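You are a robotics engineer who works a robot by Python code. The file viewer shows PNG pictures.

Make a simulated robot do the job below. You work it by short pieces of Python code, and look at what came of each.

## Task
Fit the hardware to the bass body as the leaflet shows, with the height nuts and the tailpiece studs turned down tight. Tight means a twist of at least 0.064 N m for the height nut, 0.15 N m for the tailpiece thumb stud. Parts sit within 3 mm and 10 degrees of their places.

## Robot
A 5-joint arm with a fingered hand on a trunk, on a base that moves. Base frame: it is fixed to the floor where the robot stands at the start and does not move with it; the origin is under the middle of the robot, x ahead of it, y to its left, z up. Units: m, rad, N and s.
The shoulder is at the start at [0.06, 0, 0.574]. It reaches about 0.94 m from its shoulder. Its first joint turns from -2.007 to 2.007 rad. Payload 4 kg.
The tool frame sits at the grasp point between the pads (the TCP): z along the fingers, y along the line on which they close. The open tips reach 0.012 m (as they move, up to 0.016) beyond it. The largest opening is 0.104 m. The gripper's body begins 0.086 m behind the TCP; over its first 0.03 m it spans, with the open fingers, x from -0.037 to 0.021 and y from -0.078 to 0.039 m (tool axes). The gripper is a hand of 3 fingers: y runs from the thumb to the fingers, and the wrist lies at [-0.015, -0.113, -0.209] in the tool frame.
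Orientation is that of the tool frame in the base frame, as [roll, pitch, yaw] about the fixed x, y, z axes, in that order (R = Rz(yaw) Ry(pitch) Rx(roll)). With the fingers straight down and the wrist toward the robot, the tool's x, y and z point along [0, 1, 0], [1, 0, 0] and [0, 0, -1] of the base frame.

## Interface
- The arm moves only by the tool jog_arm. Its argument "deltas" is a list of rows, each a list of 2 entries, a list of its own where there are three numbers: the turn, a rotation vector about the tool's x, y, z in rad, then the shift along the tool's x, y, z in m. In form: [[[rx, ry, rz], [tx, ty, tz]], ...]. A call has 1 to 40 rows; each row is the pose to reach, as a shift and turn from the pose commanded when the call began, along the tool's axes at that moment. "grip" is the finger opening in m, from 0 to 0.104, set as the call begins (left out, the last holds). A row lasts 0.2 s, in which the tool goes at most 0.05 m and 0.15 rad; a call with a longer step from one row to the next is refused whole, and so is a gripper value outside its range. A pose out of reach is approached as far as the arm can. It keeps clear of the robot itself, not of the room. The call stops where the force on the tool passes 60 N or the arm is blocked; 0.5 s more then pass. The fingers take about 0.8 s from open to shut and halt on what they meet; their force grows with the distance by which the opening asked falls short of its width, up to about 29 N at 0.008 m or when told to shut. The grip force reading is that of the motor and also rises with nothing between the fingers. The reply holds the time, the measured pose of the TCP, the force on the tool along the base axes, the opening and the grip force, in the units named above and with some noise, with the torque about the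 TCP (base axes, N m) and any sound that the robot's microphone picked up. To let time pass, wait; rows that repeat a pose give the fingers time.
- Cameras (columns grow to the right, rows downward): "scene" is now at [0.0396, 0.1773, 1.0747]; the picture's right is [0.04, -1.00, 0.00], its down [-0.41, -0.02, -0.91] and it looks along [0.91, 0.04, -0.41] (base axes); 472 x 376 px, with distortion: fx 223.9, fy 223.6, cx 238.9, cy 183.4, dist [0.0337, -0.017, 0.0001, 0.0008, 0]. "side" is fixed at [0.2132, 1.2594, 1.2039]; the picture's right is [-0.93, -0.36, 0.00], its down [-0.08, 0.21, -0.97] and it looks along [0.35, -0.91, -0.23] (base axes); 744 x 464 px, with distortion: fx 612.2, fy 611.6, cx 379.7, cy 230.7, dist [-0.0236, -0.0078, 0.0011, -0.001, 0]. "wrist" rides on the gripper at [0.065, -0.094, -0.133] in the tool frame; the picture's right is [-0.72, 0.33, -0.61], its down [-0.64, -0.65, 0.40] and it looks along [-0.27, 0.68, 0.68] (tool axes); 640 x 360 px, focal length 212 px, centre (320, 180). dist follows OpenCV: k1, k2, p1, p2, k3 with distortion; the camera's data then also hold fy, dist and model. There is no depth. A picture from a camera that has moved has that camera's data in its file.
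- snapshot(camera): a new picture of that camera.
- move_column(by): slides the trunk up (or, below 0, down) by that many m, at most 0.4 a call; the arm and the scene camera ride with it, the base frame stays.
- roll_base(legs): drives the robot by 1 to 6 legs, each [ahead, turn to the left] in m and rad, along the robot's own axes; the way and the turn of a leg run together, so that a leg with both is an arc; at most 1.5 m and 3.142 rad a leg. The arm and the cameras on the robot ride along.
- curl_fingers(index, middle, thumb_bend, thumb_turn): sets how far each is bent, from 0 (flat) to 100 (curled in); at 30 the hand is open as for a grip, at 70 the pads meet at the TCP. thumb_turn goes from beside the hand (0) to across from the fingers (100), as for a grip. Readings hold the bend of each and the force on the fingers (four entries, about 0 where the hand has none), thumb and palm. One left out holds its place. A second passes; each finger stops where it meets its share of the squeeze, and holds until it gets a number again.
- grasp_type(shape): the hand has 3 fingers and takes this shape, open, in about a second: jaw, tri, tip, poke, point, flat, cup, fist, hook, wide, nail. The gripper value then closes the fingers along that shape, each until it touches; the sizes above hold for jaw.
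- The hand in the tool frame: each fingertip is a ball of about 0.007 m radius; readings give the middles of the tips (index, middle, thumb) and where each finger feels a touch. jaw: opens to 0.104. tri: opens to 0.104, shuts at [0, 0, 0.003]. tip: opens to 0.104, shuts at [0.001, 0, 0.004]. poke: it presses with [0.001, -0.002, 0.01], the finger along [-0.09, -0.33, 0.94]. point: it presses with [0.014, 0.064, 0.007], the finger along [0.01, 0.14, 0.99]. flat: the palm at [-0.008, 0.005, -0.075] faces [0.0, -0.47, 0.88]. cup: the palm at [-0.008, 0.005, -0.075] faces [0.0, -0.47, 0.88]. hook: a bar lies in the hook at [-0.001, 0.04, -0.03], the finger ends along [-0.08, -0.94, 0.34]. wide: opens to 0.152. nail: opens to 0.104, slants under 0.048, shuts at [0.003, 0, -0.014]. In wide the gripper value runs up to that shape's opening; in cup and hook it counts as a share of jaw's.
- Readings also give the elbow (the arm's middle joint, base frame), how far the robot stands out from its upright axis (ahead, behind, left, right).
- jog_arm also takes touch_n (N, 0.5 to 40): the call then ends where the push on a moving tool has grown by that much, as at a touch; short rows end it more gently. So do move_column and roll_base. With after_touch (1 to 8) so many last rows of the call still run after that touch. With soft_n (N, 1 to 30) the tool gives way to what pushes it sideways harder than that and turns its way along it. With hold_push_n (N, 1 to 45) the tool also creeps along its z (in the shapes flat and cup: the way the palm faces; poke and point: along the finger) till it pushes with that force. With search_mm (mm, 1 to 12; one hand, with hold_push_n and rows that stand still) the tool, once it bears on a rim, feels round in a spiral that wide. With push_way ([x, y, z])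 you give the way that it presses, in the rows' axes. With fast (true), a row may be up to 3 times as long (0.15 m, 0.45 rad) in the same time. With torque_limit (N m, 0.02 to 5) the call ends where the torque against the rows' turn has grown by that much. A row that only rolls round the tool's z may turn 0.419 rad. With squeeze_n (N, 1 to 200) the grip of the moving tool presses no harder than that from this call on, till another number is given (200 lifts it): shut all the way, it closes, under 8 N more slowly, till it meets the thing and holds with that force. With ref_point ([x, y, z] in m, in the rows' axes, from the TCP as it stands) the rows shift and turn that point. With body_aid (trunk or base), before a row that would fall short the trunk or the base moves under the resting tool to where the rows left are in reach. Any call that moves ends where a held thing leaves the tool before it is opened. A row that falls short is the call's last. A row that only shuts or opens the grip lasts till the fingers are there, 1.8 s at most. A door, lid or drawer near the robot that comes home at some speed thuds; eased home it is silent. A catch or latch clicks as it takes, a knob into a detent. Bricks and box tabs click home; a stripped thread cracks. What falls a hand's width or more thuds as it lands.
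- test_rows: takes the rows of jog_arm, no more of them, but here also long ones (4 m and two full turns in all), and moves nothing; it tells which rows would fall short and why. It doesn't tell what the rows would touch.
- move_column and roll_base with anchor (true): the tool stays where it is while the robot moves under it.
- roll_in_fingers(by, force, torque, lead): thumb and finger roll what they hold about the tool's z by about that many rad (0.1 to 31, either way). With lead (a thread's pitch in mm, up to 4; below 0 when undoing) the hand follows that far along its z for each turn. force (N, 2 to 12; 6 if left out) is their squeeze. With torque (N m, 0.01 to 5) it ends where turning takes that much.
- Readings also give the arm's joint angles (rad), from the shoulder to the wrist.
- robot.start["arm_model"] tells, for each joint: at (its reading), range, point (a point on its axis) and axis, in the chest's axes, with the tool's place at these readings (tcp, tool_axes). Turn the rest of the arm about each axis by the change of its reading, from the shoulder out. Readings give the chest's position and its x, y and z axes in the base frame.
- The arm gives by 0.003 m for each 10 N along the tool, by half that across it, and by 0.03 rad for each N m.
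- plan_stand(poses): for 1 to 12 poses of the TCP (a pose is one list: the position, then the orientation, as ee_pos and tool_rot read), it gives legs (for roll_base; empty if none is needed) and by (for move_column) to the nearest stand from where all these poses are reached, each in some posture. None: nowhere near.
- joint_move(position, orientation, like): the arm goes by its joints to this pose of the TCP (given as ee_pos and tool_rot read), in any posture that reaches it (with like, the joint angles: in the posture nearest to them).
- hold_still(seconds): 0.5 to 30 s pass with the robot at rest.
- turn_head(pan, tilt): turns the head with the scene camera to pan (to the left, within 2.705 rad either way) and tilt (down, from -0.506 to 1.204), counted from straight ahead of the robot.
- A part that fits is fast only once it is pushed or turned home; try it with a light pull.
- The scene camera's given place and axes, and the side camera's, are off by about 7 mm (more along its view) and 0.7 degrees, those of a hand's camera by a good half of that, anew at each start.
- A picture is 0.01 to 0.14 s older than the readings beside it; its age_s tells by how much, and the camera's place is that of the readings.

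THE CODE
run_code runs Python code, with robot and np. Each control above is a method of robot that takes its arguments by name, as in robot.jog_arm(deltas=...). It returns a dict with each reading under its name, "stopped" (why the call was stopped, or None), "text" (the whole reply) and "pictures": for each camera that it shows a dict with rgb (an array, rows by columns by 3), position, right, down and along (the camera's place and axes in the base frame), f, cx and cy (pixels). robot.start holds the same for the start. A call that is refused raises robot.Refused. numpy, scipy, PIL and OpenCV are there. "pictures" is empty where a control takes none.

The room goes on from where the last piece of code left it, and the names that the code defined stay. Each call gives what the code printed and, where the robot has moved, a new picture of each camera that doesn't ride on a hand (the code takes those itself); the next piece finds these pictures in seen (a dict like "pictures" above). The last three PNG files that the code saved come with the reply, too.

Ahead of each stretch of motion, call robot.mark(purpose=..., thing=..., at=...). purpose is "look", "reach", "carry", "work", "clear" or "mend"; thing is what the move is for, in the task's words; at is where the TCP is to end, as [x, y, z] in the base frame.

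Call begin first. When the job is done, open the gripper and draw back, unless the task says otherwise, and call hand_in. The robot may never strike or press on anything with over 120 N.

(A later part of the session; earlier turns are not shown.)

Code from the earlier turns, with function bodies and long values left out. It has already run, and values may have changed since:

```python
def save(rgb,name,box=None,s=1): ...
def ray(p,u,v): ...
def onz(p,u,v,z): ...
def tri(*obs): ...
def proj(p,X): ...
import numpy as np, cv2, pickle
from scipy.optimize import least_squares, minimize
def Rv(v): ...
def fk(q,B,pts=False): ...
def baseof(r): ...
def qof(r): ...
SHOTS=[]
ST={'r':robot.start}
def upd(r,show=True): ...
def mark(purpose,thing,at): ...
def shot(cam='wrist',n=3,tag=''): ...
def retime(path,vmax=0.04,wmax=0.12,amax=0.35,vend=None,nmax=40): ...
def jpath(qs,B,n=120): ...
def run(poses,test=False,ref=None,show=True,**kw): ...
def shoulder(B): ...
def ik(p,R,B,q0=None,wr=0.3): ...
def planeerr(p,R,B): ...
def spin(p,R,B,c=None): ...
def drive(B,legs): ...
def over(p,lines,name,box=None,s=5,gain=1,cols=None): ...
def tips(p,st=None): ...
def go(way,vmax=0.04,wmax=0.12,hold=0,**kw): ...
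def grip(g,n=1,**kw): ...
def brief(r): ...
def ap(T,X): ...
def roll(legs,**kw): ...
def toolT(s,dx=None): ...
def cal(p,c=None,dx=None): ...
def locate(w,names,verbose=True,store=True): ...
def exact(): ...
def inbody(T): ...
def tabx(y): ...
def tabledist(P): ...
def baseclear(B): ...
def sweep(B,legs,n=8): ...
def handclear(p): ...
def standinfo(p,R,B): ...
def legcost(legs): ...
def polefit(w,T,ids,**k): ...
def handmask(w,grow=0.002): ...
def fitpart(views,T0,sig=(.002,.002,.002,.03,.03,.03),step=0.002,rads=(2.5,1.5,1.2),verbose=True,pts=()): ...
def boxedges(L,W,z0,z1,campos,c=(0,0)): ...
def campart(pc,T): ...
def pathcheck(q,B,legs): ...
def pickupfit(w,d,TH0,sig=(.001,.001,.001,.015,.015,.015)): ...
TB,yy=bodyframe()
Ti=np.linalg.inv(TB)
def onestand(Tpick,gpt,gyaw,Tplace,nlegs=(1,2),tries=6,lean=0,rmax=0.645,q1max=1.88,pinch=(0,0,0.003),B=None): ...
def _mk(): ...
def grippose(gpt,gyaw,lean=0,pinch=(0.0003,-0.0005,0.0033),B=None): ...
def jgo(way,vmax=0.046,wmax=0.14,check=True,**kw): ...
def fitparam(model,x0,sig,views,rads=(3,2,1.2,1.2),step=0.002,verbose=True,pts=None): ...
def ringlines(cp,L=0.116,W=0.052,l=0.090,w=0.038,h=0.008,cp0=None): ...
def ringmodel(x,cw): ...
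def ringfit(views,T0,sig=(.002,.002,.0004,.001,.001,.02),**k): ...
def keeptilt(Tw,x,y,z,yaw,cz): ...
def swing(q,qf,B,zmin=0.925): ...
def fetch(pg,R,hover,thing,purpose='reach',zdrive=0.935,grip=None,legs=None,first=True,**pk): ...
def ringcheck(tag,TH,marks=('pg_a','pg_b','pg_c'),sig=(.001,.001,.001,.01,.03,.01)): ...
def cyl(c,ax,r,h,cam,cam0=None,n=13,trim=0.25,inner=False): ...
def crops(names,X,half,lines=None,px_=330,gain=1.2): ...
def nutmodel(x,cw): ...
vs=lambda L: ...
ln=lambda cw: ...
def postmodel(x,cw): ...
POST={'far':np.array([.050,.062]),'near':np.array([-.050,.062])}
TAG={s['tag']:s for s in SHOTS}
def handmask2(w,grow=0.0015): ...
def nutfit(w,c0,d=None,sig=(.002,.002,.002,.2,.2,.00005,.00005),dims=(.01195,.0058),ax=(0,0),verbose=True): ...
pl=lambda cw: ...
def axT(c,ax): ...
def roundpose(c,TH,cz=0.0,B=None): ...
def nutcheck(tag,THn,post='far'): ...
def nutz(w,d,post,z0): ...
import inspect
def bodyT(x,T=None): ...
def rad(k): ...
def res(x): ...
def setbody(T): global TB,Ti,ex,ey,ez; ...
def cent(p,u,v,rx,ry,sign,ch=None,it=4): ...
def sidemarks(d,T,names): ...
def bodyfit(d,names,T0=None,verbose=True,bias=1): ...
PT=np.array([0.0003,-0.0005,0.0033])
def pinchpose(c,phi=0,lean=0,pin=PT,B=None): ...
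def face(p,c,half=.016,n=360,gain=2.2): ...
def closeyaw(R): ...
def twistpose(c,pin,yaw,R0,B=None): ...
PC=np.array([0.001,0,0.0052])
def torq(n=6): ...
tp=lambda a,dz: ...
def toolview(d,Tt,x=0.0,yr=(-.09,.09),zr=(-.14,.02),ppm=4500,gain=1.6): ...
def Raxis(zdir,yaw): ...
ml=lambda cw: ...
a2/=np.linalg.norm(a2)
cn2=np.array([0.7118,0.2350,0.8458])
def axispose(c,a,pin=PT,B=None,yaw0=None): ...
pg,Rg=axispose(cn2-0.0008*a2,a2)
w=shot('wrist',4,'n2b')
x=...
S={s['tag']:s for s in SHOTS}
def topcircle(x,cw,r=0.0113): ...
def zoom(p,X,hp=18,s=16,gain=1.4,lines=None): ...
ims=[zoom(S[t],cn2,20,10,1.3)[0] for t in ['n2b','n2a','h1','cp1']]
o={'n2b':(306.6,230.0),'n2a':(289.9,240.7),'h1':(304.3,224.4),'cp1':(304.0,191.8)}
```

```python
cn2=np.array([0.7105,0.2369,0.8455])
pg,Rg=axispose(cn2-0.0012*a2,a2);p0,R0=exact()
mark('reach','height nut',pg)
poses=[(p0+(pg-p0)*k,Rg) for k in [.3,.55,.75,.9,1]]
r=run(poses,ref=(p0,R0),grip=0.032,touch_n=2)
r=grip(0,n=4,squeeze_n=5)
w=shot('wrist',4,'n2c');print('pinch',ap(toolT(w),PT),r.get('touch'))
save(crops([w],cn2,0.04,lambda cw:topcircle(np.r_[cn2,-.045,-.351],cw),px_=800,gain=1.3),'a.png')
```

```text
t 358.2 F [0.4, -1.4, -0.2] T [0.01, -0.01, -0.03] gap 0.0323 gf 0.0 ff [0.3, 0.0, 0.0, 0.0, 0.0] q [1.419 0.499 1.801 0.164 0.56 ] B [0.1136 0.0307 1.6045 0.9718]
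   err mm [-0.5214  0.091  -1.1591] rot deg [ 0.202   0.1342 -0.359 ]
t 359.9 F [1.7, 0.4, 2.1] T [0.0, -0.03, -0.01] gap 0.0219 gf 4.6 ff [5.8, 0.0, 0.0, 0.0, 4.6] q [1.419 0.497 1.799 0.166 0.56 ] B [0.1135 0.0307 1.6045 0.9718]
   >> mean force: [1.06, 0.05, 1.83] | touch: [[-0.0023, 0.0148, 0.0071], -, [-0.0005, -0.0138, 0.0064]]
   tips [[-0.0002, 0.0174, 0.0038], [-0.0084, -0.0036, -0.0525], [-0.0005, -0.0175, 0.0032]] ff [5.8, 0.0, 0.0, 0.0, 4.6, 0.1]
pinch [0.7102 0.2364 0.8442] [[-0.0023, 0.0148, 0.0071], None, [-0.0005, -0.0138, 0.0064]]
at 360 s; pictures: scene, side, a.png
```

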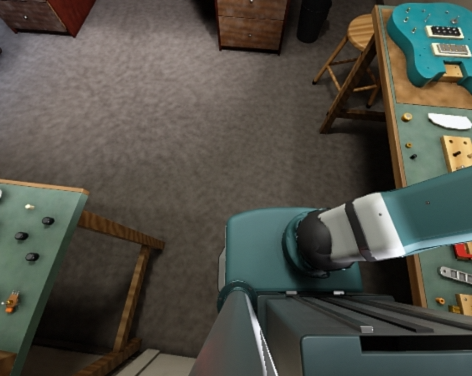

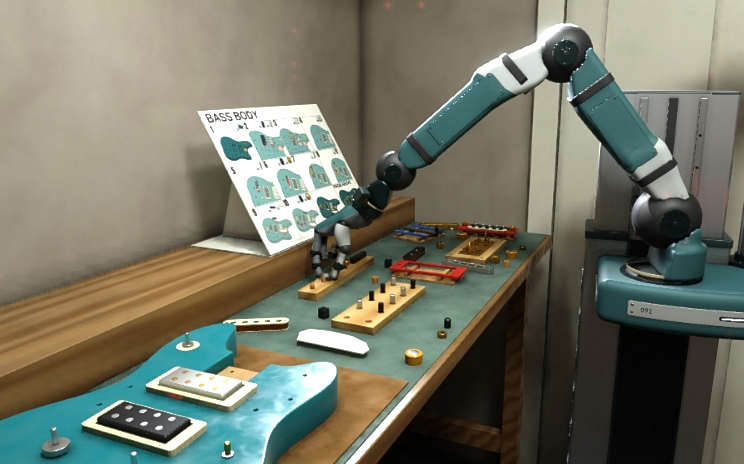

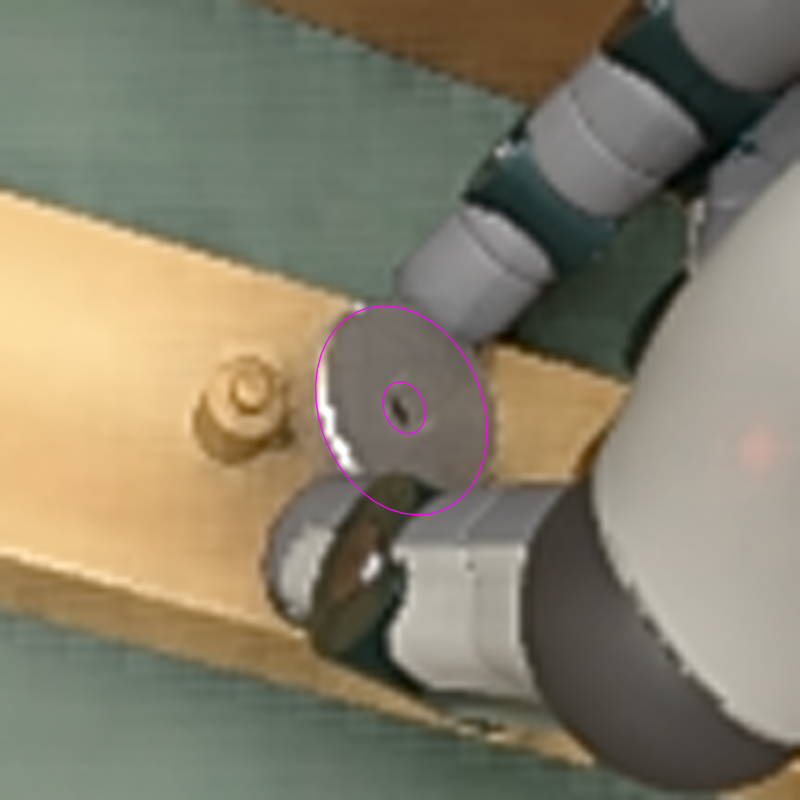

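```python
B=baseof(ST['r']);legs=np.array([[0.52,-0.245]]);Bn=drive(B,legs);print(Bn,min(baseclear(b) for b in sweep(B,legs)))
ph,Rh=pinchpose(ap(TB,[*POST['near'],0.050]),B=Bn);qh,e1,e2=ik(ph,Rh,Bn);print(qh,pathcheck(qh,B,legs)[0],standinfo(ph,Rh,Bn))
p0,R0=exact();pf,Rf=fk(qh,B)[:2]
mark('carry','height nut',ap(TB,[*POST['near'],0.014]))
qs=[qof(ST['r'])]+[ik(*spin(p,R0,B)[:2],B)[0] for p in [p0+0.012*a2,p0+0.03*a2+[-0.005,0.005,0.02]]]+[qh]
path=jpath(qs,B);print('minz',[p.round(3) for p,R in path[::12]])
poses=retime(path,0.046,0.14);r=run(poses,ref=exact(),show=False);brief(r)
w=shot('wrist',4,'n2d')
if r['finger_gap']>0.018: roll(legs)
w=shot('wrist',4,'n2e');d=shot('side',6,'side_n2e')
save(np.hstack([w['rgb'][120:330,200:460],TAG['n2d']['rgb'][120:330,200:460]]) if 'n2d' in TAG else w['rgb'],'a.png',None,3)
```

```text
[0.1595 0.5474 1.3595 0.9718] 0.07337382356667402
[0.7899 0.1179 2.0794 0.2985 0.0001] 0.32593599851583793 (np.float64(0.7900273439774694), np.float64(0.41626082996189284))
minz [array([0.711, 0.235, 0.848]), array([0.705, 0.23 , 0.886]), array([0.704, 0.233, 0.916]), array([0.698, 0.245, 0.94 ]), array([0.686, 0.266, 0.959]), array([0.666, 0.295, 0.972]), array([0.639, 0.329, 0.977]), array([0.603, 0.367, 0.974]), array([0.558, 0.405, 0.962]), array([0.503, 0.439, 0.943])]
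t 363.1 F [0.4, -0.9, 0.0] T [-0.03, 0.01, -0.02] gap 0.0189 gf 3.0 ff [3.1, 0.0, 0.0, 0.1, 3.1] q [ 0.787  0.119  2.08   0.3   -0.003] B [0.1135 0.0308 1.6045 0.9718]
   >> touch: [[-0.0012, 0.0119, 0.0034], -, [0.0016, -0.0113, 0.0032]]
t 366.0 F [0.0, 0.7, -0.3] T [-0.02, 0.02, -0.01] gap 0.019 gf 3.1 ff [3.0, 0.0, 0.0, 0.1, 3.0] q [ 0.787  0.117  2.082  0.3   -0.002] B [0.1562 0.5503 1.3738 0.9724]
   >> touch: [[-0.0007, 0.0124, 0.0032], -, [0.0013, -0.0117, 0.0027]]
   base err mm [-3.2962  2.843 ] deg 0.8209579972909273 tcp [0.5741 0.8965 0.9162]
at 366 s; pictures: scene, side, a.png
```

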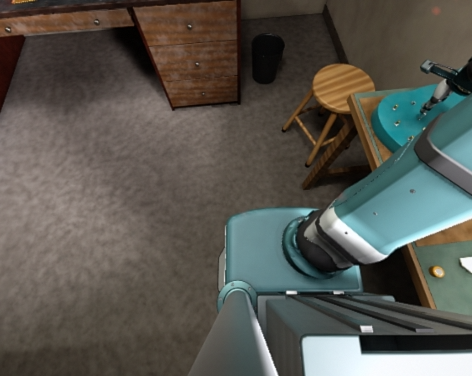

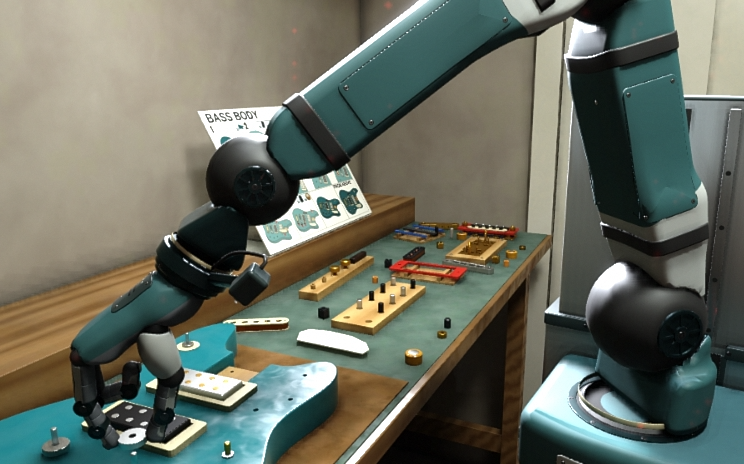

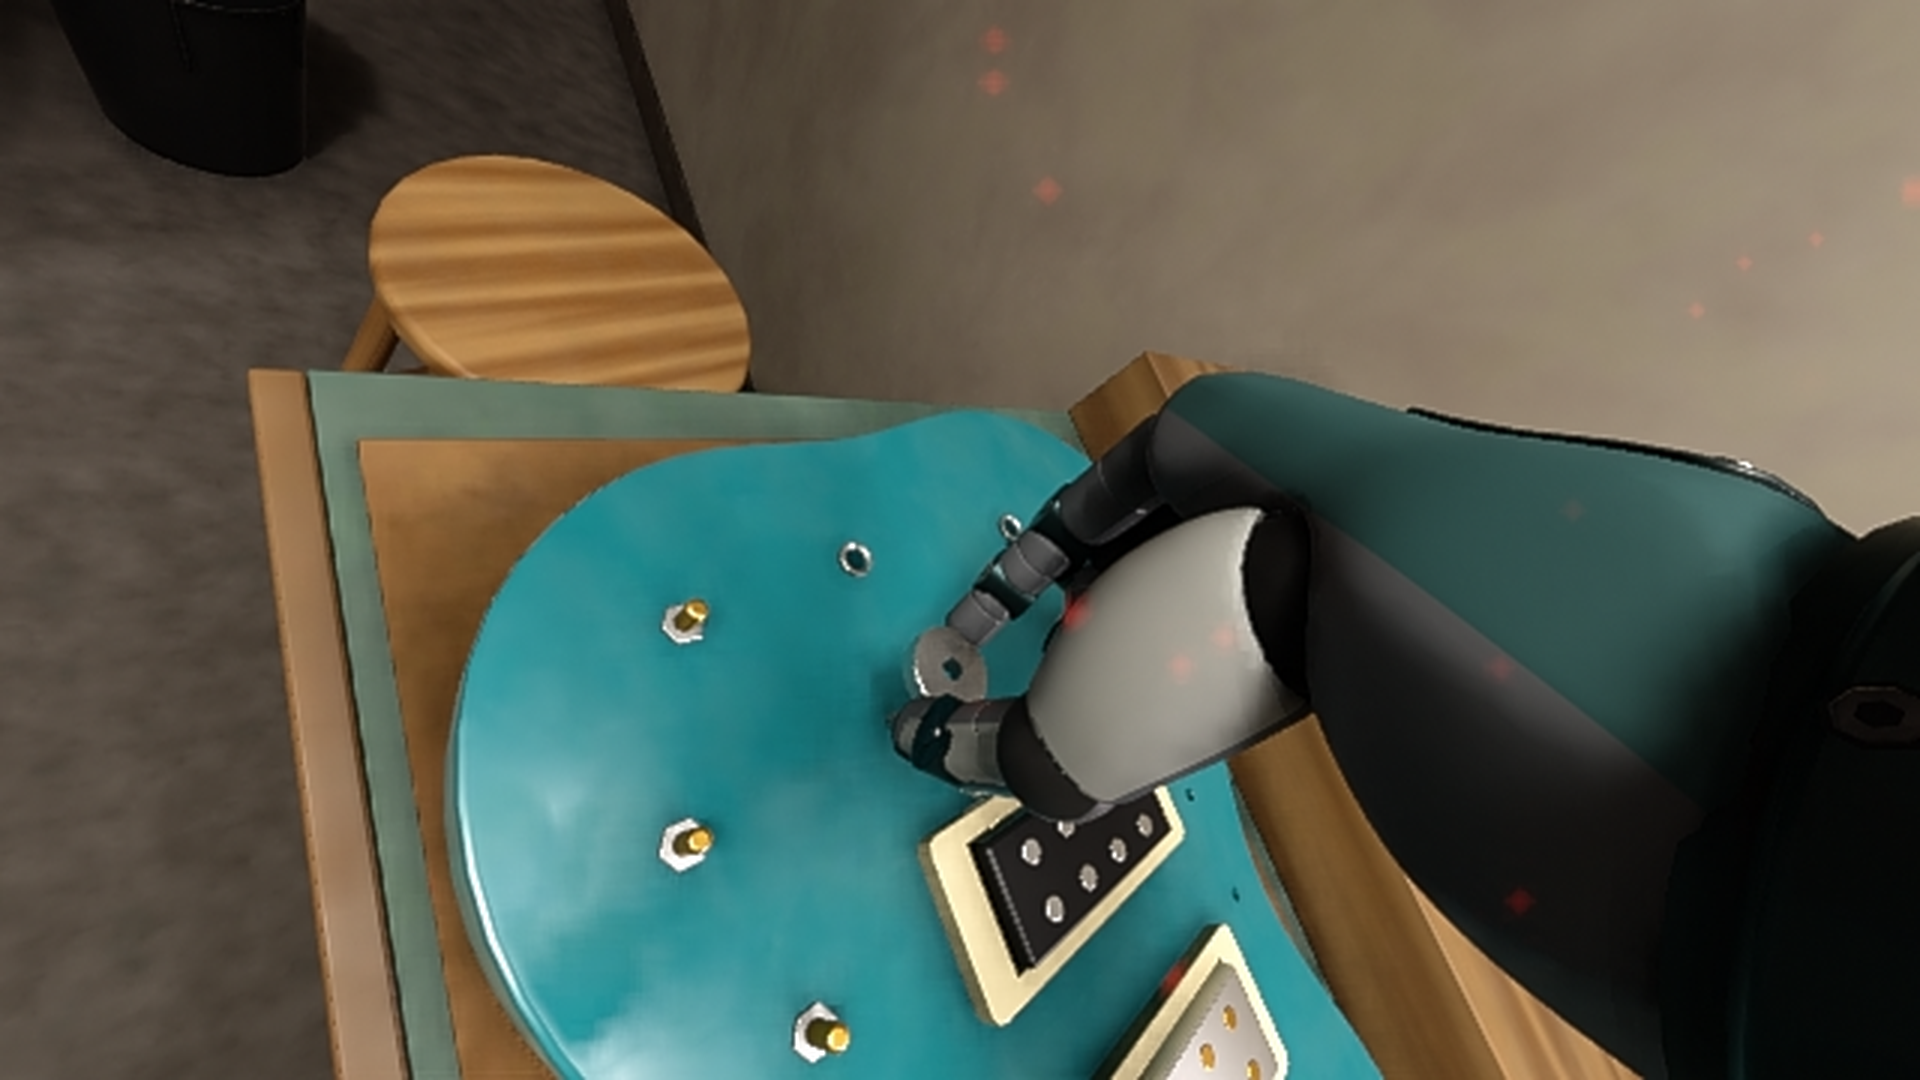

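```python
locate(w,['bu_n','tr_r','tr_l'],store=False)
Tt=toolT(w);c=ap(Tt,[0,0,.003]);print(ap(Ti,c)*1e3)
a,o1=zoom(w,c,24,15,1.6);b,o2=zoom(d,c,24,15,1.1);print(o1,o2)
save(np.hstack([a,b]),'a.png')
```

```text
bu_n [-0.4  0.5] 98
     tr_r [-0.7 -0.5] 34
     tr_l [-0.5 -0.3] 38
   located 3 dx [-0.53  0.73  0.4 ] res 0.38
[-59.7074  69.7419  48.5293]
(292, 199) (108, 411)
at 366 s; pictures: a.png
```

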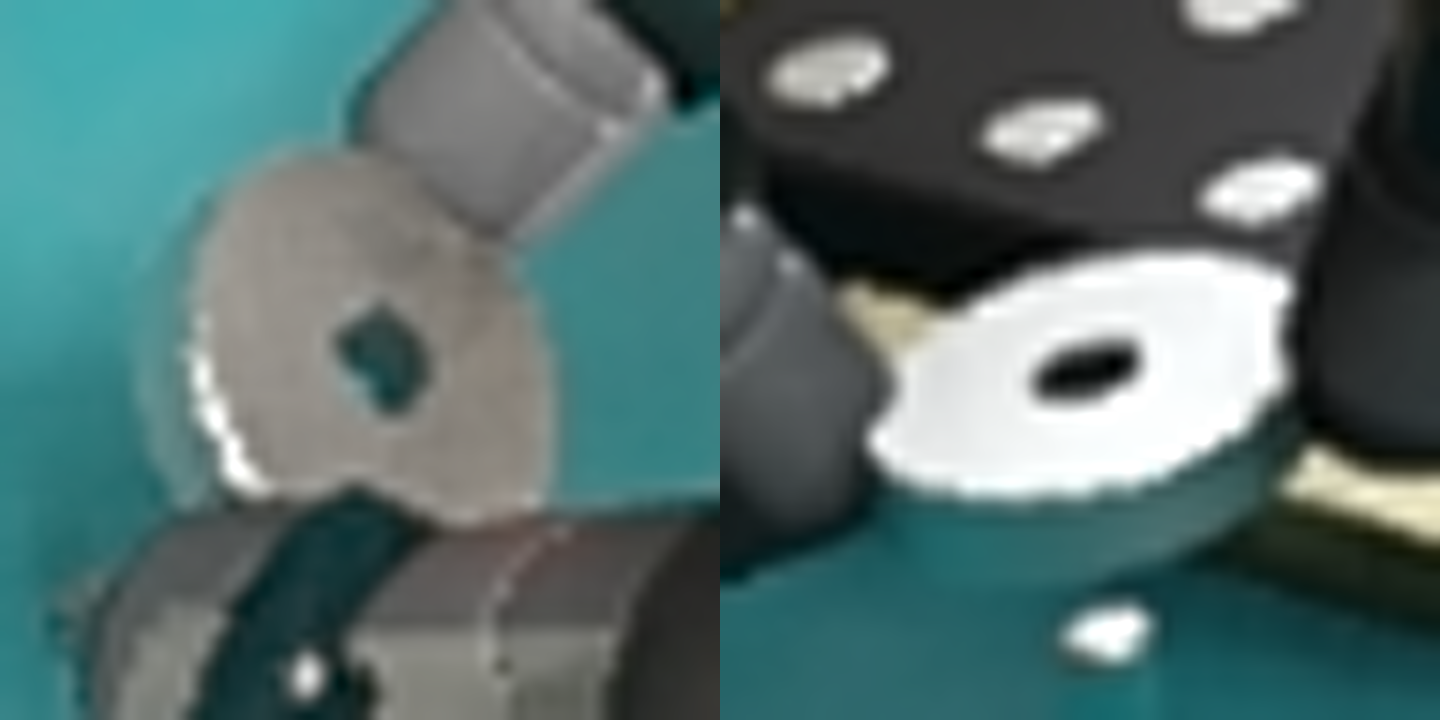

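```python
def zp(o,s,pts,dx=0): return np.array([(o[0]+(u-dx+.5)/s-.5,o[1]+(v+.5)/s-.5) for u,v in pts])
def circfit(views,x0,r,holes=(),sig=(.003,.003,.003,.3,.3,.0005)):
    def f_(x):
        a=np.array([x[3],x[4],1.]);a/=np.linalg.norm(a);res=[]
        for pc,U in views:
            for u in U:
                o,dr=ray(pc,*u);P=o+dr*((x[:3]-o)@a)/(dr@a);res.append((np.linalg.norm(P-x[:3])-x[5])*abs(dr@a)**.5*pc['f']/np.linalg.norm(P-o))
        for pc,u in holes: res+=list(2*(proj(pc,x[:3])[0]-u))
        return np.r_[res,(x-np.r_[x0,r])/sig*0.3]
    s=least_squares(f_,np.r_[x0,r],x_scale=sig);print('circ',(s.x*1e3).round(1),'res',s.fun[:-6].round(1));return s.x
Uw=zp(o1,15,[(200,300),(215,220),(262,160),(320,143),(380,158),(532,290),(555,370),(553,450),(535,505),(212,410),(245,475)])
Ud=zp(o2,15,[(905,358),(960,312),(1050,272),(1150,250),(1230,253),(1280,272),(1275,400),(1200,455),(1100,490),(1000,498),(920,485),(870,440)],720)
hw=zp(o1,15,[(383,358)])[0];hd=zp(o2,15,[(1088,372)],720)[0]
c,e=tri((cal(w),*hw),(cal(d),*hd));print(c,e)
x=circfit([(cal(w),Uw),(cal(d),Ud)],np.r_[c,0,0],.0116,[(cal(w),hw),(cal(d),hd)])
xw=circfit([(cal(w),Uw)],np.r_[c,0,0],.0116,[(cal(w),hw)],sig=(.001,.001,.001,.3,.3,.0005))
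xd=circfit([(cal(d),Ud)],np.r_[c,0,0],.0116,[(cal(d),hd)],sig=(.001,.001,.001,.3,.3,.0005))
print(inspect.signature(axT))
print('in tool',(ap(np.linalg.inv(Tt),x[:3])*1e3).round(1),Tt[:3,:3].T@np.r_[x[3:5],1],(ap(Ti,x[:3])*1e3).round(1))
ml=lambda cw:cyl(x[:3],[x[3],x[4],1],.012,.0058,cw,inner=True)+postmodel([*POST['near'],.025,.0025],cw)
a,o1=zoom(w,ap(Tt,[0,0,.003]),24,15,1.6,ml);b,o2=zoom(d,ap(Tt,[0,0,.003]),24,15,1.1,ml)
save(np.hstack([a,b]),'a.png')
```

```text
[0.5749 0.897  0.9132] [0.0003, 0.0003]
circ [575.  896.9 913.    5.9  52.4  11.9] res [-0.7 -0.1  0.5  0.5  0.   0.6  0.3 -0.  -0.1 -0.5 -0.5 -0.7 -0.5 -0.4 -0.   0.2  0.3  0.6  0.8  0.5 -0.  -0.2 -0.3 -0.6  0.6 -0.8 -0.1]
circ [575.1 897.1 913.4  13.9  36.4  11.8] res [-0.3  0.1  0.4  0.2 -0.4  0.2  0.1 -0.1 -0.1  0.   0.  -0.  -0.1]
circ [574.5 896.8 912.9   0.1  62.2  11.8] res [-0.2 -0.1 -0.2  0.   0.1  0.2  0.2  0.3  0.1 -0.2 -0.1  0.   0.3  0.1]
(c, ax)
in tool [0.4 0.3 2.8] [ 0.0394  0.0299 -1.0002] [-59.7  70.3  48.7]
at 366 s; pictures: a.png
```

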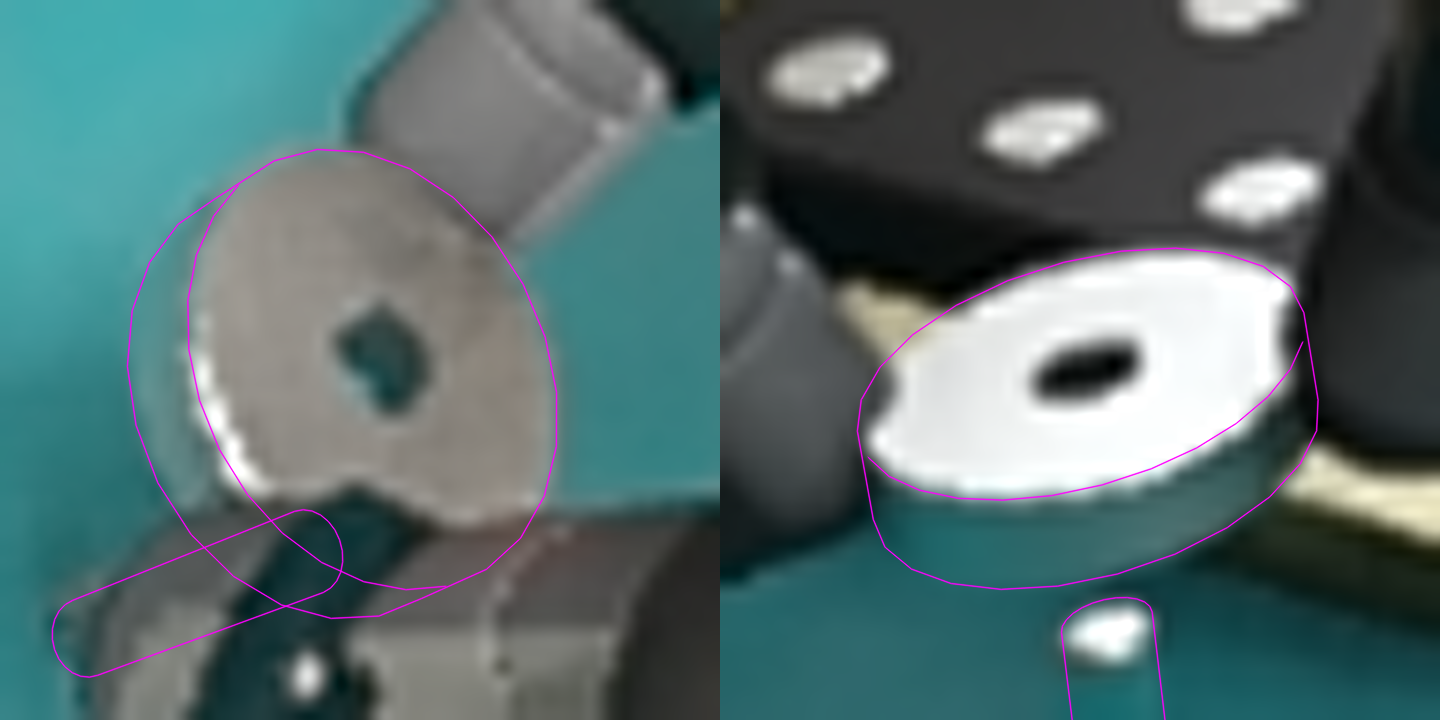

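```python
THn=np.linalg.inv(toolT(w))@axT(x[:3],np.array([0.006,0.05,1]))
print(THn.round(4))
p,R=roundpose(ap(TB,[*POST['near'],0.0335]),THn)
r=go([(p+[0,0,.005],R),(p,R)],vmax=0.012)
w=shot('wrist',4,'n2f');d=shot('side',6,'side_n2f');locate(w,['bu_n','tr_r','tr_l'],store=False)
Tn_=toolT(w)@THn;print('nut top',(ap(Ti,Tn_[:3,3])*1e3).round(1),Tn_[:3,2].round(3))
ml=lambda cw:cyl(Tn_[:3,3],Tn_[:3,2],.012,.0058,cw,inner=True)+postmodel([*POST['near'],.025,.0025],cw)+topcircle(np.r_[Tn_[:3,3],Tn_[:2,2]],cw)[1:]
a,o1=zoom(w,Tn_[:3,3],24,15,1.6,ml);b,o2=zoom(d,Tn_[:3,3]+[0,0,.004],24,15,1.1,ml);print(o1,o2)
save(np.hstack([a,b]),'a.png')
```

```text
[[-0.555   0.831   0.0373  0.0004]
 [ 0.8318  0.5543  0.0286  0.0003]
 [ 0.0031  0.047  -0.9989  0.0028]
 [ 0.      0.      0.      1.    ]]
t 367.9 F [0.1, 0.1, -1.0] T [0.0, 0.0, 0.0] gap 0.019 gf 2.7 ff [2.9, 0.0, 0.0, 0.1, 3.0] q [0.817 0.138 2.119 0.213 0.061] B [0.1544 0.5498 1.373  0.9723]
   >> touch: [[-0.0013, 0.0117, 0.004], -, [0.001, -0.0122, 0.0029]]
   at [0.5836 0.8878 0.9015] err mm [-0.4978  0.2583  0.9393] deg [-0.088   0.2048  0.0134]
     bu_n [-0.9  1.4] 90
     tr_r [-1.  1.] 36
     tr_l [-0.9 -2.4] 16
   located 3 dx [-1.49  0.51  0.31] res 2.33
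nut top [-49.3  61.2  34.1] [0.004 0.002 1.   ]
(292, 198) (107, 414)
at 368 s; pictures: scene, side, a.png
```

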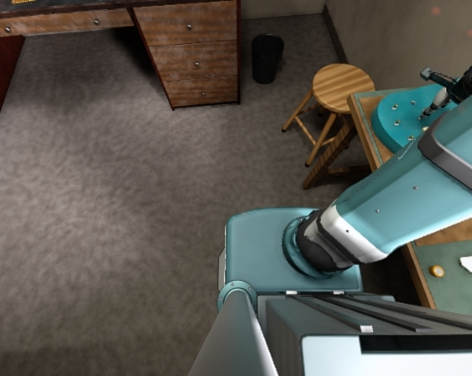

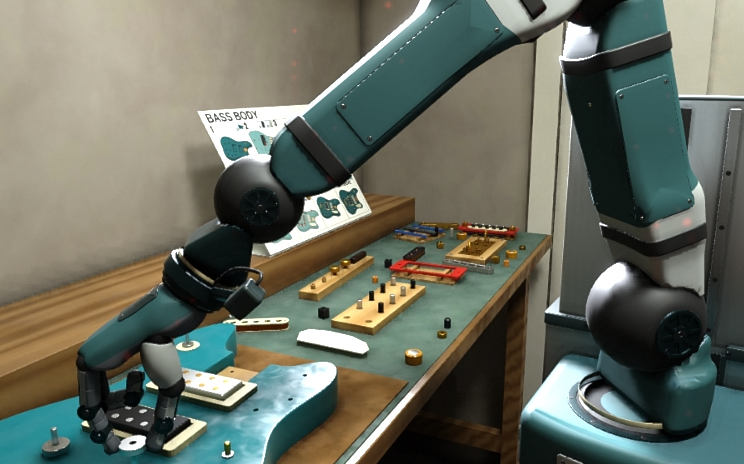

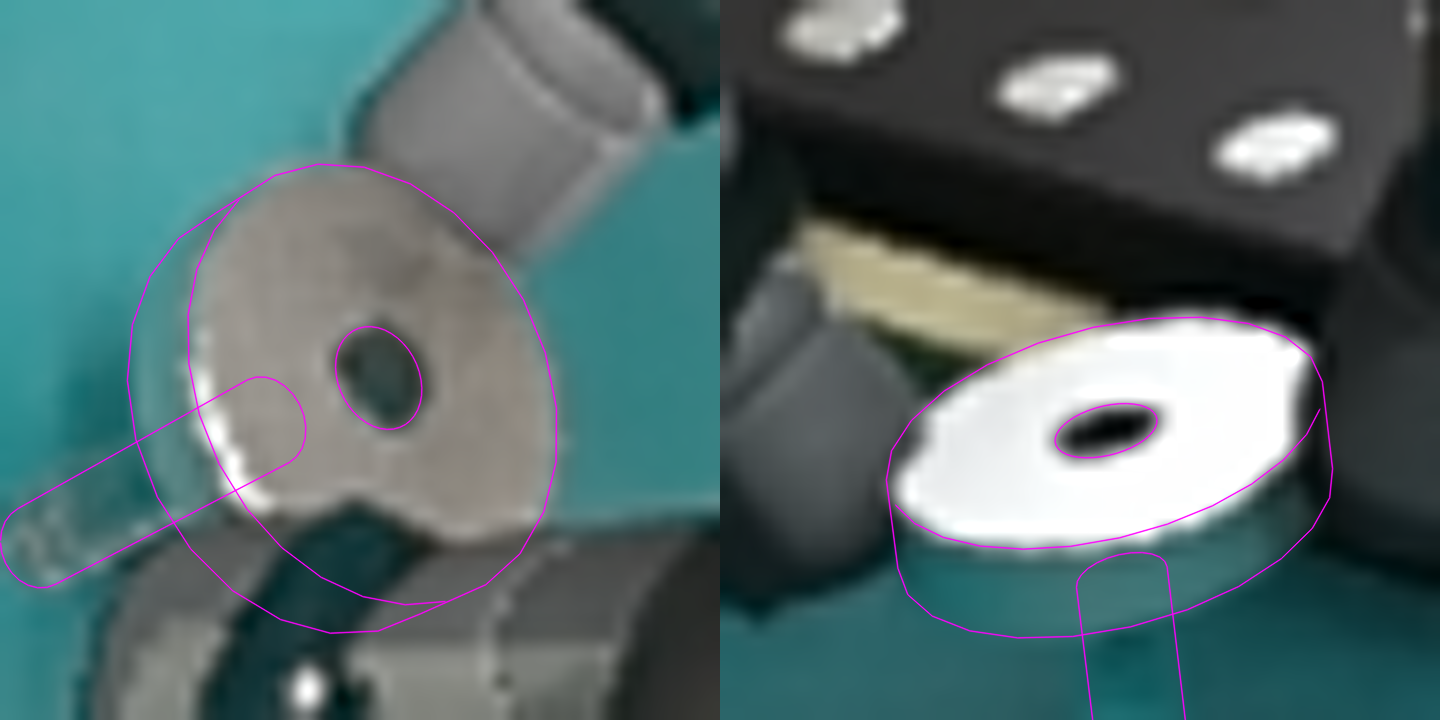

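```python
w['dx']=np.zeros(6);locate(w,['bu_n','tr_r'],store=False)
Tn_=toolT(w)@THn;cb=ap(Ti,Tn_[:3,3]);print('nut top',(cb*1e3).round(1))
corr=TB[:3,:3]@np.r_[POST['near']-cb[:2],0];print(corr*1e3)
p0,R0=exact()
dz=[0.001,.003,.005,.008,.011,.014,.017,.019,.021,.023,.0245]
poses=[(p0+corr-[0,0,z],R0) for z in dz]
r=run(poses,ref=(p0,R0),touch_n=2.5)
w=shot('wrist',4,'n2g');d=shot('side',6,'side_n2g');locate(w,['bu_n','tr_r'],store=False)
Tn_=toolT(w)@THn;print('nut top',(ap(Ti,Tn_[:3,3])*1e3).round(1),Tn_[:3,2].round(3))
ml=lambda cw:cyl(Tn_[:3,3],Tn_[:3,2],.012,.0058,cw,inner=True)+postmodel([*POST['near'],.025,.0025],cw)+topcircle(np.r_[Tn_[:3,3],Tn_[:2,2]],cw)[1:]
a,o1=zoom(w,Tn_[:3,3],30,12,1.6,ml);b=over(d,ml(cal(d)['position']),None,(105,404,165,464),12,1.1)
save(np.hstack([a,b]),'a.png')
```

```text
bu_n [-0.9  1.4] 90
     tr_r [-1.  1.] 36
   located 2 dx [-1.55  0.33  0.13] res 0.11
nut top [-49.4  61.1  34.3]
[-0.5381  0.9282  0.    ]
t 370.9 F [0.1, 0.3, 1.1] T [0.04, -0.04, -0.03] gap 0.0194 gf 2.7 ff [3.4, 0.0, 0.1, 0.1, 3.1] q [0.813 0.18  2.143 0.145 0.063] B [0.1543 0.5497 1.373  0.9723]
   >> touch: [[-0.0007, 0.0118, 0.004], -, [0.0, -0.0122, 0.0034]] | stopped in row 11: the force on the tool changed by as much as was asked; the commanded pose now lies on the row's line, as far along as the tool got
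   err mm [0.1506 0.823  1.7378] rot deg [ 0.0386 -0.0305  0.1285]
     bu_n [-0.9  1.6] 98
     tr_r [-0.5  0.5] 39
   located 2 dx [-1.89  0.69  0.6 ] res 0.11
nut top [-49.7  62.2  10.8] [ 0.004 -0.     1.   ]
at 371 s; pictures: scene, side, a.png
```

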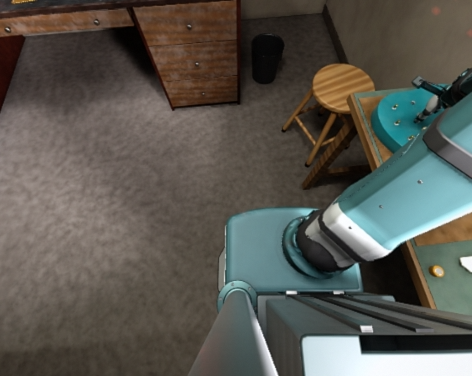

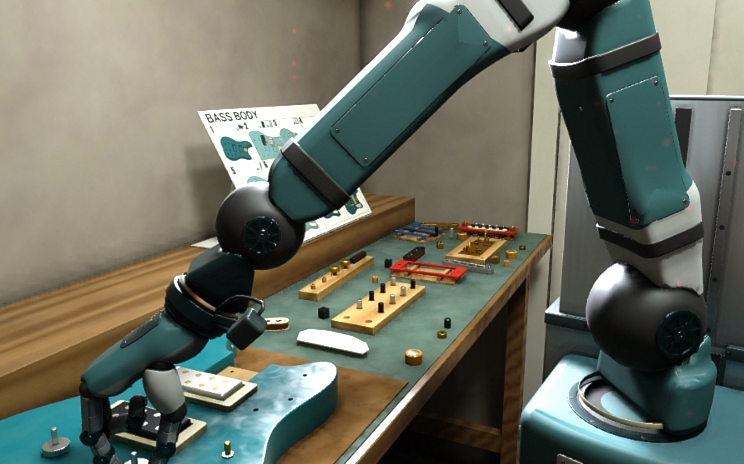

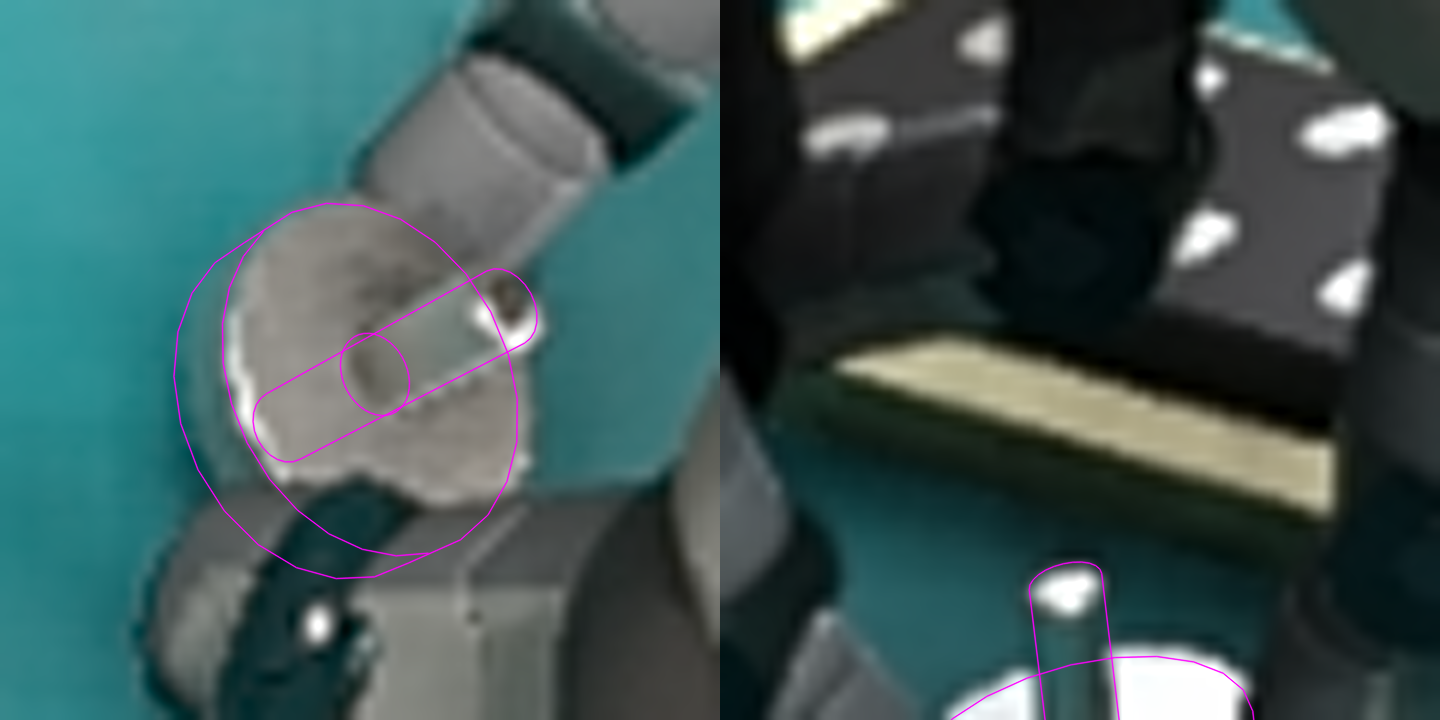

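```python
def nuth(w,post,z0,show=True):
    def m(x,cw):
        c=ap(TB,[*POST[post],x[0]]);return cyl(c,[0,0,1],.01195,.0058,cw,inner=True)
    x=fitparam(m,[z0],[.003],[(cal(w),handmask(w),1)],rads=(2,1.5,1),step=0.001)
    if show: save(zoom(w,ap(TB,[*POST[post],x[0]]),30,12,1.6,lambda cw:m(x,cw)+postmodel([*POST[post],.025,.0025],cw))[0],'a.png')
    return x[0]
print(nuth(w,'near',.0118,False))
mark('work','height nut',exact()[0])
r=upd(robot.roll_in_fingers(by=12.5,force=6,lead=0.6))
HN=['tr_r','pg_a','pg_b','pg_c','Q0','Q3','Q4']
w=shot('wrist',4,'n2h');d=shot('side',6,'side_n2h');bodyfit(d,['tr_r','pg_a','pg_b','pg_c']);locate(w,['bu_n','tr_r'],store=False)
print('pinch body',(ap(Ti@toolT(w),PT)*1e3).round(1),[(ap(Ti,x)*1e3).round(1) for x in tips(w)],r['stopped'])
print(nuth(w,'near',.009))
```

```text
n 44 med px 0.25 x [12.15] +- [0.16]
0.012147374438267716
t 414.7 F [-1.4, 0.6, 2.7] T [-0.04, 0.05, -0.02] gap 0.0262 gf 0.0 ff [0.0, 0.0, 0.1, 0.0, 3.2] q [0.812 0.182 2.143 0.145 0.065] B [0.1541 0.5497 1.373  0.9723]
   >> touch: [-, -, [-0.0024, -0.0228, 0.0125]] | fingers rolled: 12.497 | strokes: 22
body moved [-0.22  0.61  0.05] res {'tr_r': 0.35, 'pg_a': 0.07, 'pg_b': 0.11, 'pg_c': 0.07}
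     bu_n [-1.2  1.3] 91
     tr_r [-1.3  0.5] 38
   located 2 dx [-1.69  0.89  0.33] res 0.22
pinch body [-50.9  62.3   9.2] [array([-37.4,  78.6,   9.4]), array([-48.1,  50.8,  58.7]), array([-62.9,  46.6,   8.6])] None
   n 68 med px 0.28 x [9.2] +- [0.12]
0.009202652031849
at 415 s; pictures: scene, side, a.png
```

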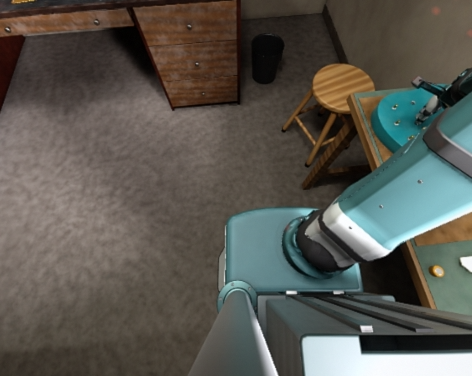

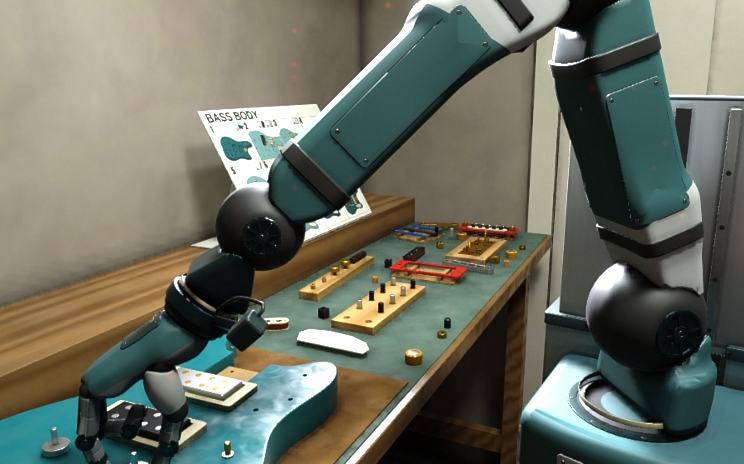

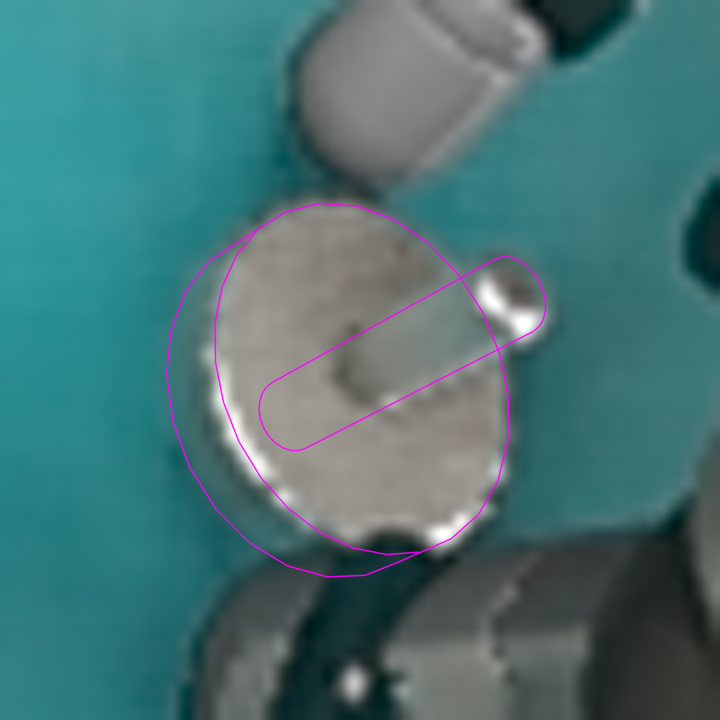

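```python
r=upd(robot.roll_in_fingers(by=7.0,force=7))
w=shot('wrist',4,'n2i');d=shot('side',6,'side_n2i');bodyfit(d,['tr_r','pg_a','pg_b','pg_c']);locate(w,['bu_n','tr_r'],store=False)
print('pinch body',(ap(Ti@toolT(w),PT)*1e3).round(1),[(ap(Ti,x)*1e3).round(1) for x in tips(w)],r['stopped'])
print(nuth(w,'near',.0077))
```

```text
t 431.3 F [-0.4, -0.3, 0.6] T [0.0, 0.02, 0.03] gap 0.0305 gf 0.0 ff [0.0, 0.0, 0.0, 0.0, 1.1] q [0.812 0.182 2.145 0.143 0.065] B [0.1543 0.5497 1.3731 0.9722]
   >> mean force: [-0.56, -1.46, 2.68] | touch: [-, -, [0.0035, -0.0219, 0.012]] | fingers rolled: 4.416 | strokes: 7 | stopped: it turns too hard, or the strokes slip, at about 0.09 N m
body moved [-0.21  0.61  0.03] res {'tr_r': 0.06, 'pg_a': 0.04, 'pg_b': 0.09, 'pg_c': 0.09}
     bu_n [-0.6  1.4] 90
     tr_r [-0.4 -0. ] 30
   located 2 dx [-1.53  0.72  0.74] res 0.27
pinch body [-50.8  62.6   8.9] [array([-31. ,  75. ,   8.4]), array([-47.8,  50.7,  59.8]), array([-67.7,  51.7,  10. ])] it turns too hard, or the strokes slip, at about 0.09 N m
   n 53 med px 0.32 x [8.37] +- [0.14]
0.00837424825552769
at 431 s; pictures: scene, side, a.png
```

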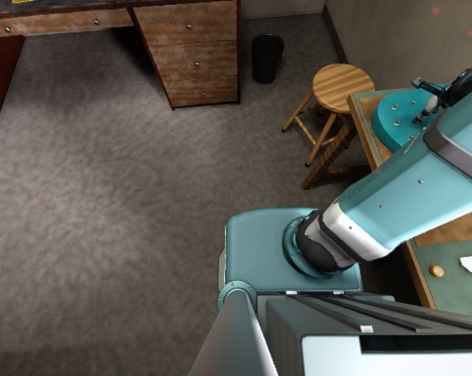

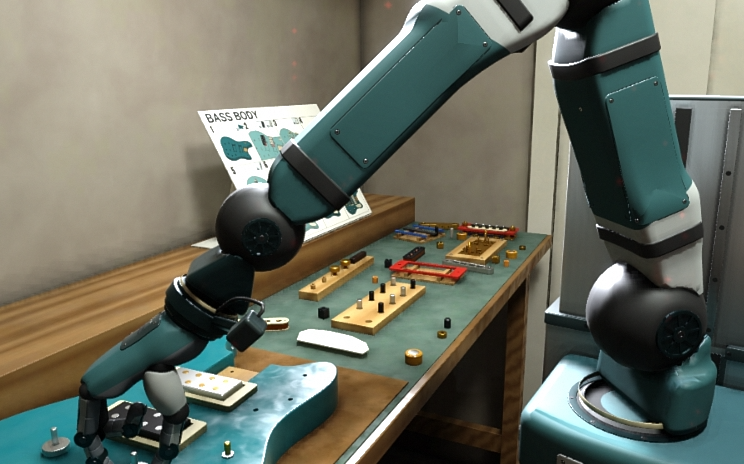

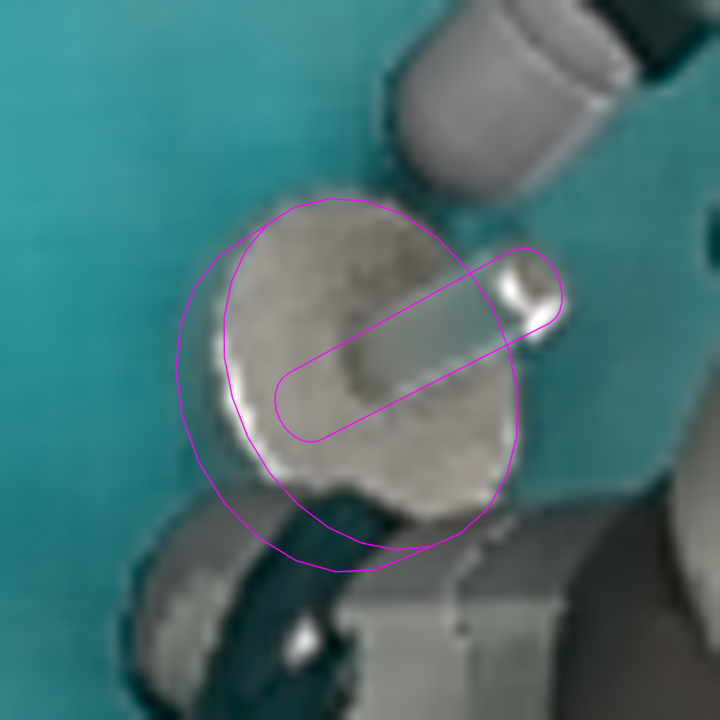

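```python
p0,R0=exact();c0=p0+R0@PC;cb=ap(Ti@toolT(w),PC);print(cb*1e3)
cc=c0+TB[:3,:3]@np.r_[POST['near']-cb[:2],0]*0.8
R2=R0@Rv([np.radians(1.0),0,0]);print('closing slope',np.degrees(np.arcsin(R0[2,1])),np.degrees(np.arcsin(R2[2,1])))
B=baseof(ST['r']);y0=closeyaw(pinchpose(cc)[1])
tp=lambda a,dz:twistpose(cc+[0,0,dz],PC,y0+np.radians(a),R2)[:2]
mark('work','height nut',tp(-10,-.001)[0])
poses=[tp(1,.001),tp(5,.001),tp(8,0),tp(8,-.0018)]
r=run(poses,ref=(p0,R0),grip=0.032);last=poses[-1];print(r['fingertips'])
r=run([last]*4,ref=last,grip=0,squeeze_n=9);print(r['fingertips'])
if r['finger_gap']>0.0185:
    poses=[tp(a,-.0018) for a in [6,4,2,0,-2,-4,-6,-8,-8,-8]]
    r=run(poses,ref=last,torque_limit=0.2);print(r['stopped'],r['fingertips']);last=poses[-1]
    print(np.degrees(closeyaw(exact()[1])-y0))
    torq(3)
```

```text
[-50.7787  63.5422   7.0237]
closing slope 1.433827706464971 0.4346358693198484
t 432.6 F [-1.3, 0.6, 6.4] T [-0.07, 0.2, -0.06] gap 0.0344 gf 0.0 ff [0.0, 0.0, 0.0, 0.1, 6.9] q [ 0.798  0.192  2.119  0.173 -0.157] B [0.1539 0.5496 1.3731 0.9724]
   >> touch: [-, -, [0.0056, -0.0288, 0.0125]]
   err mm [-0.5128  1.0743  2.9188] rot deg [0.0669 0.1329 0.04  ]
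[[0.0002, 0.0229, 0.0044], [-0.0098, -0.0043, -0.0469], [0.0012, -0.0262, 0.0027]]
t 434.5 F [-0.5, 0.9, 5.1] T [0.01, 0.01, 0.05] gap 0.021 gf 9.3 ff [11.5, 0.1, 0.0, 0.0, 8.4] q [ 0.798  0.192  2.122  0.164 -0.159] B [0.1542 0.5496 1.373  0.9723]
   >> mean force: [-1.05, 0.24, 6.44] | touch: [[0.0004, 0.0119, 0.0055], -, [0.0012, -0.0134, 0.006]]
   err mm [-0.3128  1.9743  2.2188] rot deg [ 0.1923 -0.2831  0.194 ]
[[0.0, 0.0155, 0.0034], [-0.0075, -0.0029, -0.0546], [0.0003, -0.0177, 0.0023]]
t 436.6 F [0.7, 0.1, 3.0] T [0.01, 0.02, 0.05] gap 0.0195 gf 8.7 ff [8.5, 0.0, 0.0, 0.0, 9.3] q [0.82  0.185 2.142 0.15  0.155] B [0.1542 0.5496 1.373  0.9723]
   >> mean force: [0.99, -0.24, 4.04] | touch: [[-0.0002, 0.0116, 0.0035], -, [-0.0012, -0.014, 0.0046]]
   err mm [-0.6076  1.5624  2.2133] rot deg [ 0.039  -0.2309  0.4114]
None [[0.0002, 0.0164, 0.004], [-0.0082, -0.0014, -0.0586], [-0.0007, -0.0181, 0.0022]]
-7.52724146535871
   torque [0.09 0.11 0.11] mean [-0.01   0.043  0.103] F [0.99 0.03 4.21] tips [[0.2, 16.4, 4.0], [-0.7, -18.1, 2.2]] ff [8.4, 0.0, 0.1, 0.0, 9.4, 0.1] [[-0.0002, 0.0112, 0.004], None, [-0.0021, -0.0146, 0.0045]]
at 438 s; pictures: scene, side
```

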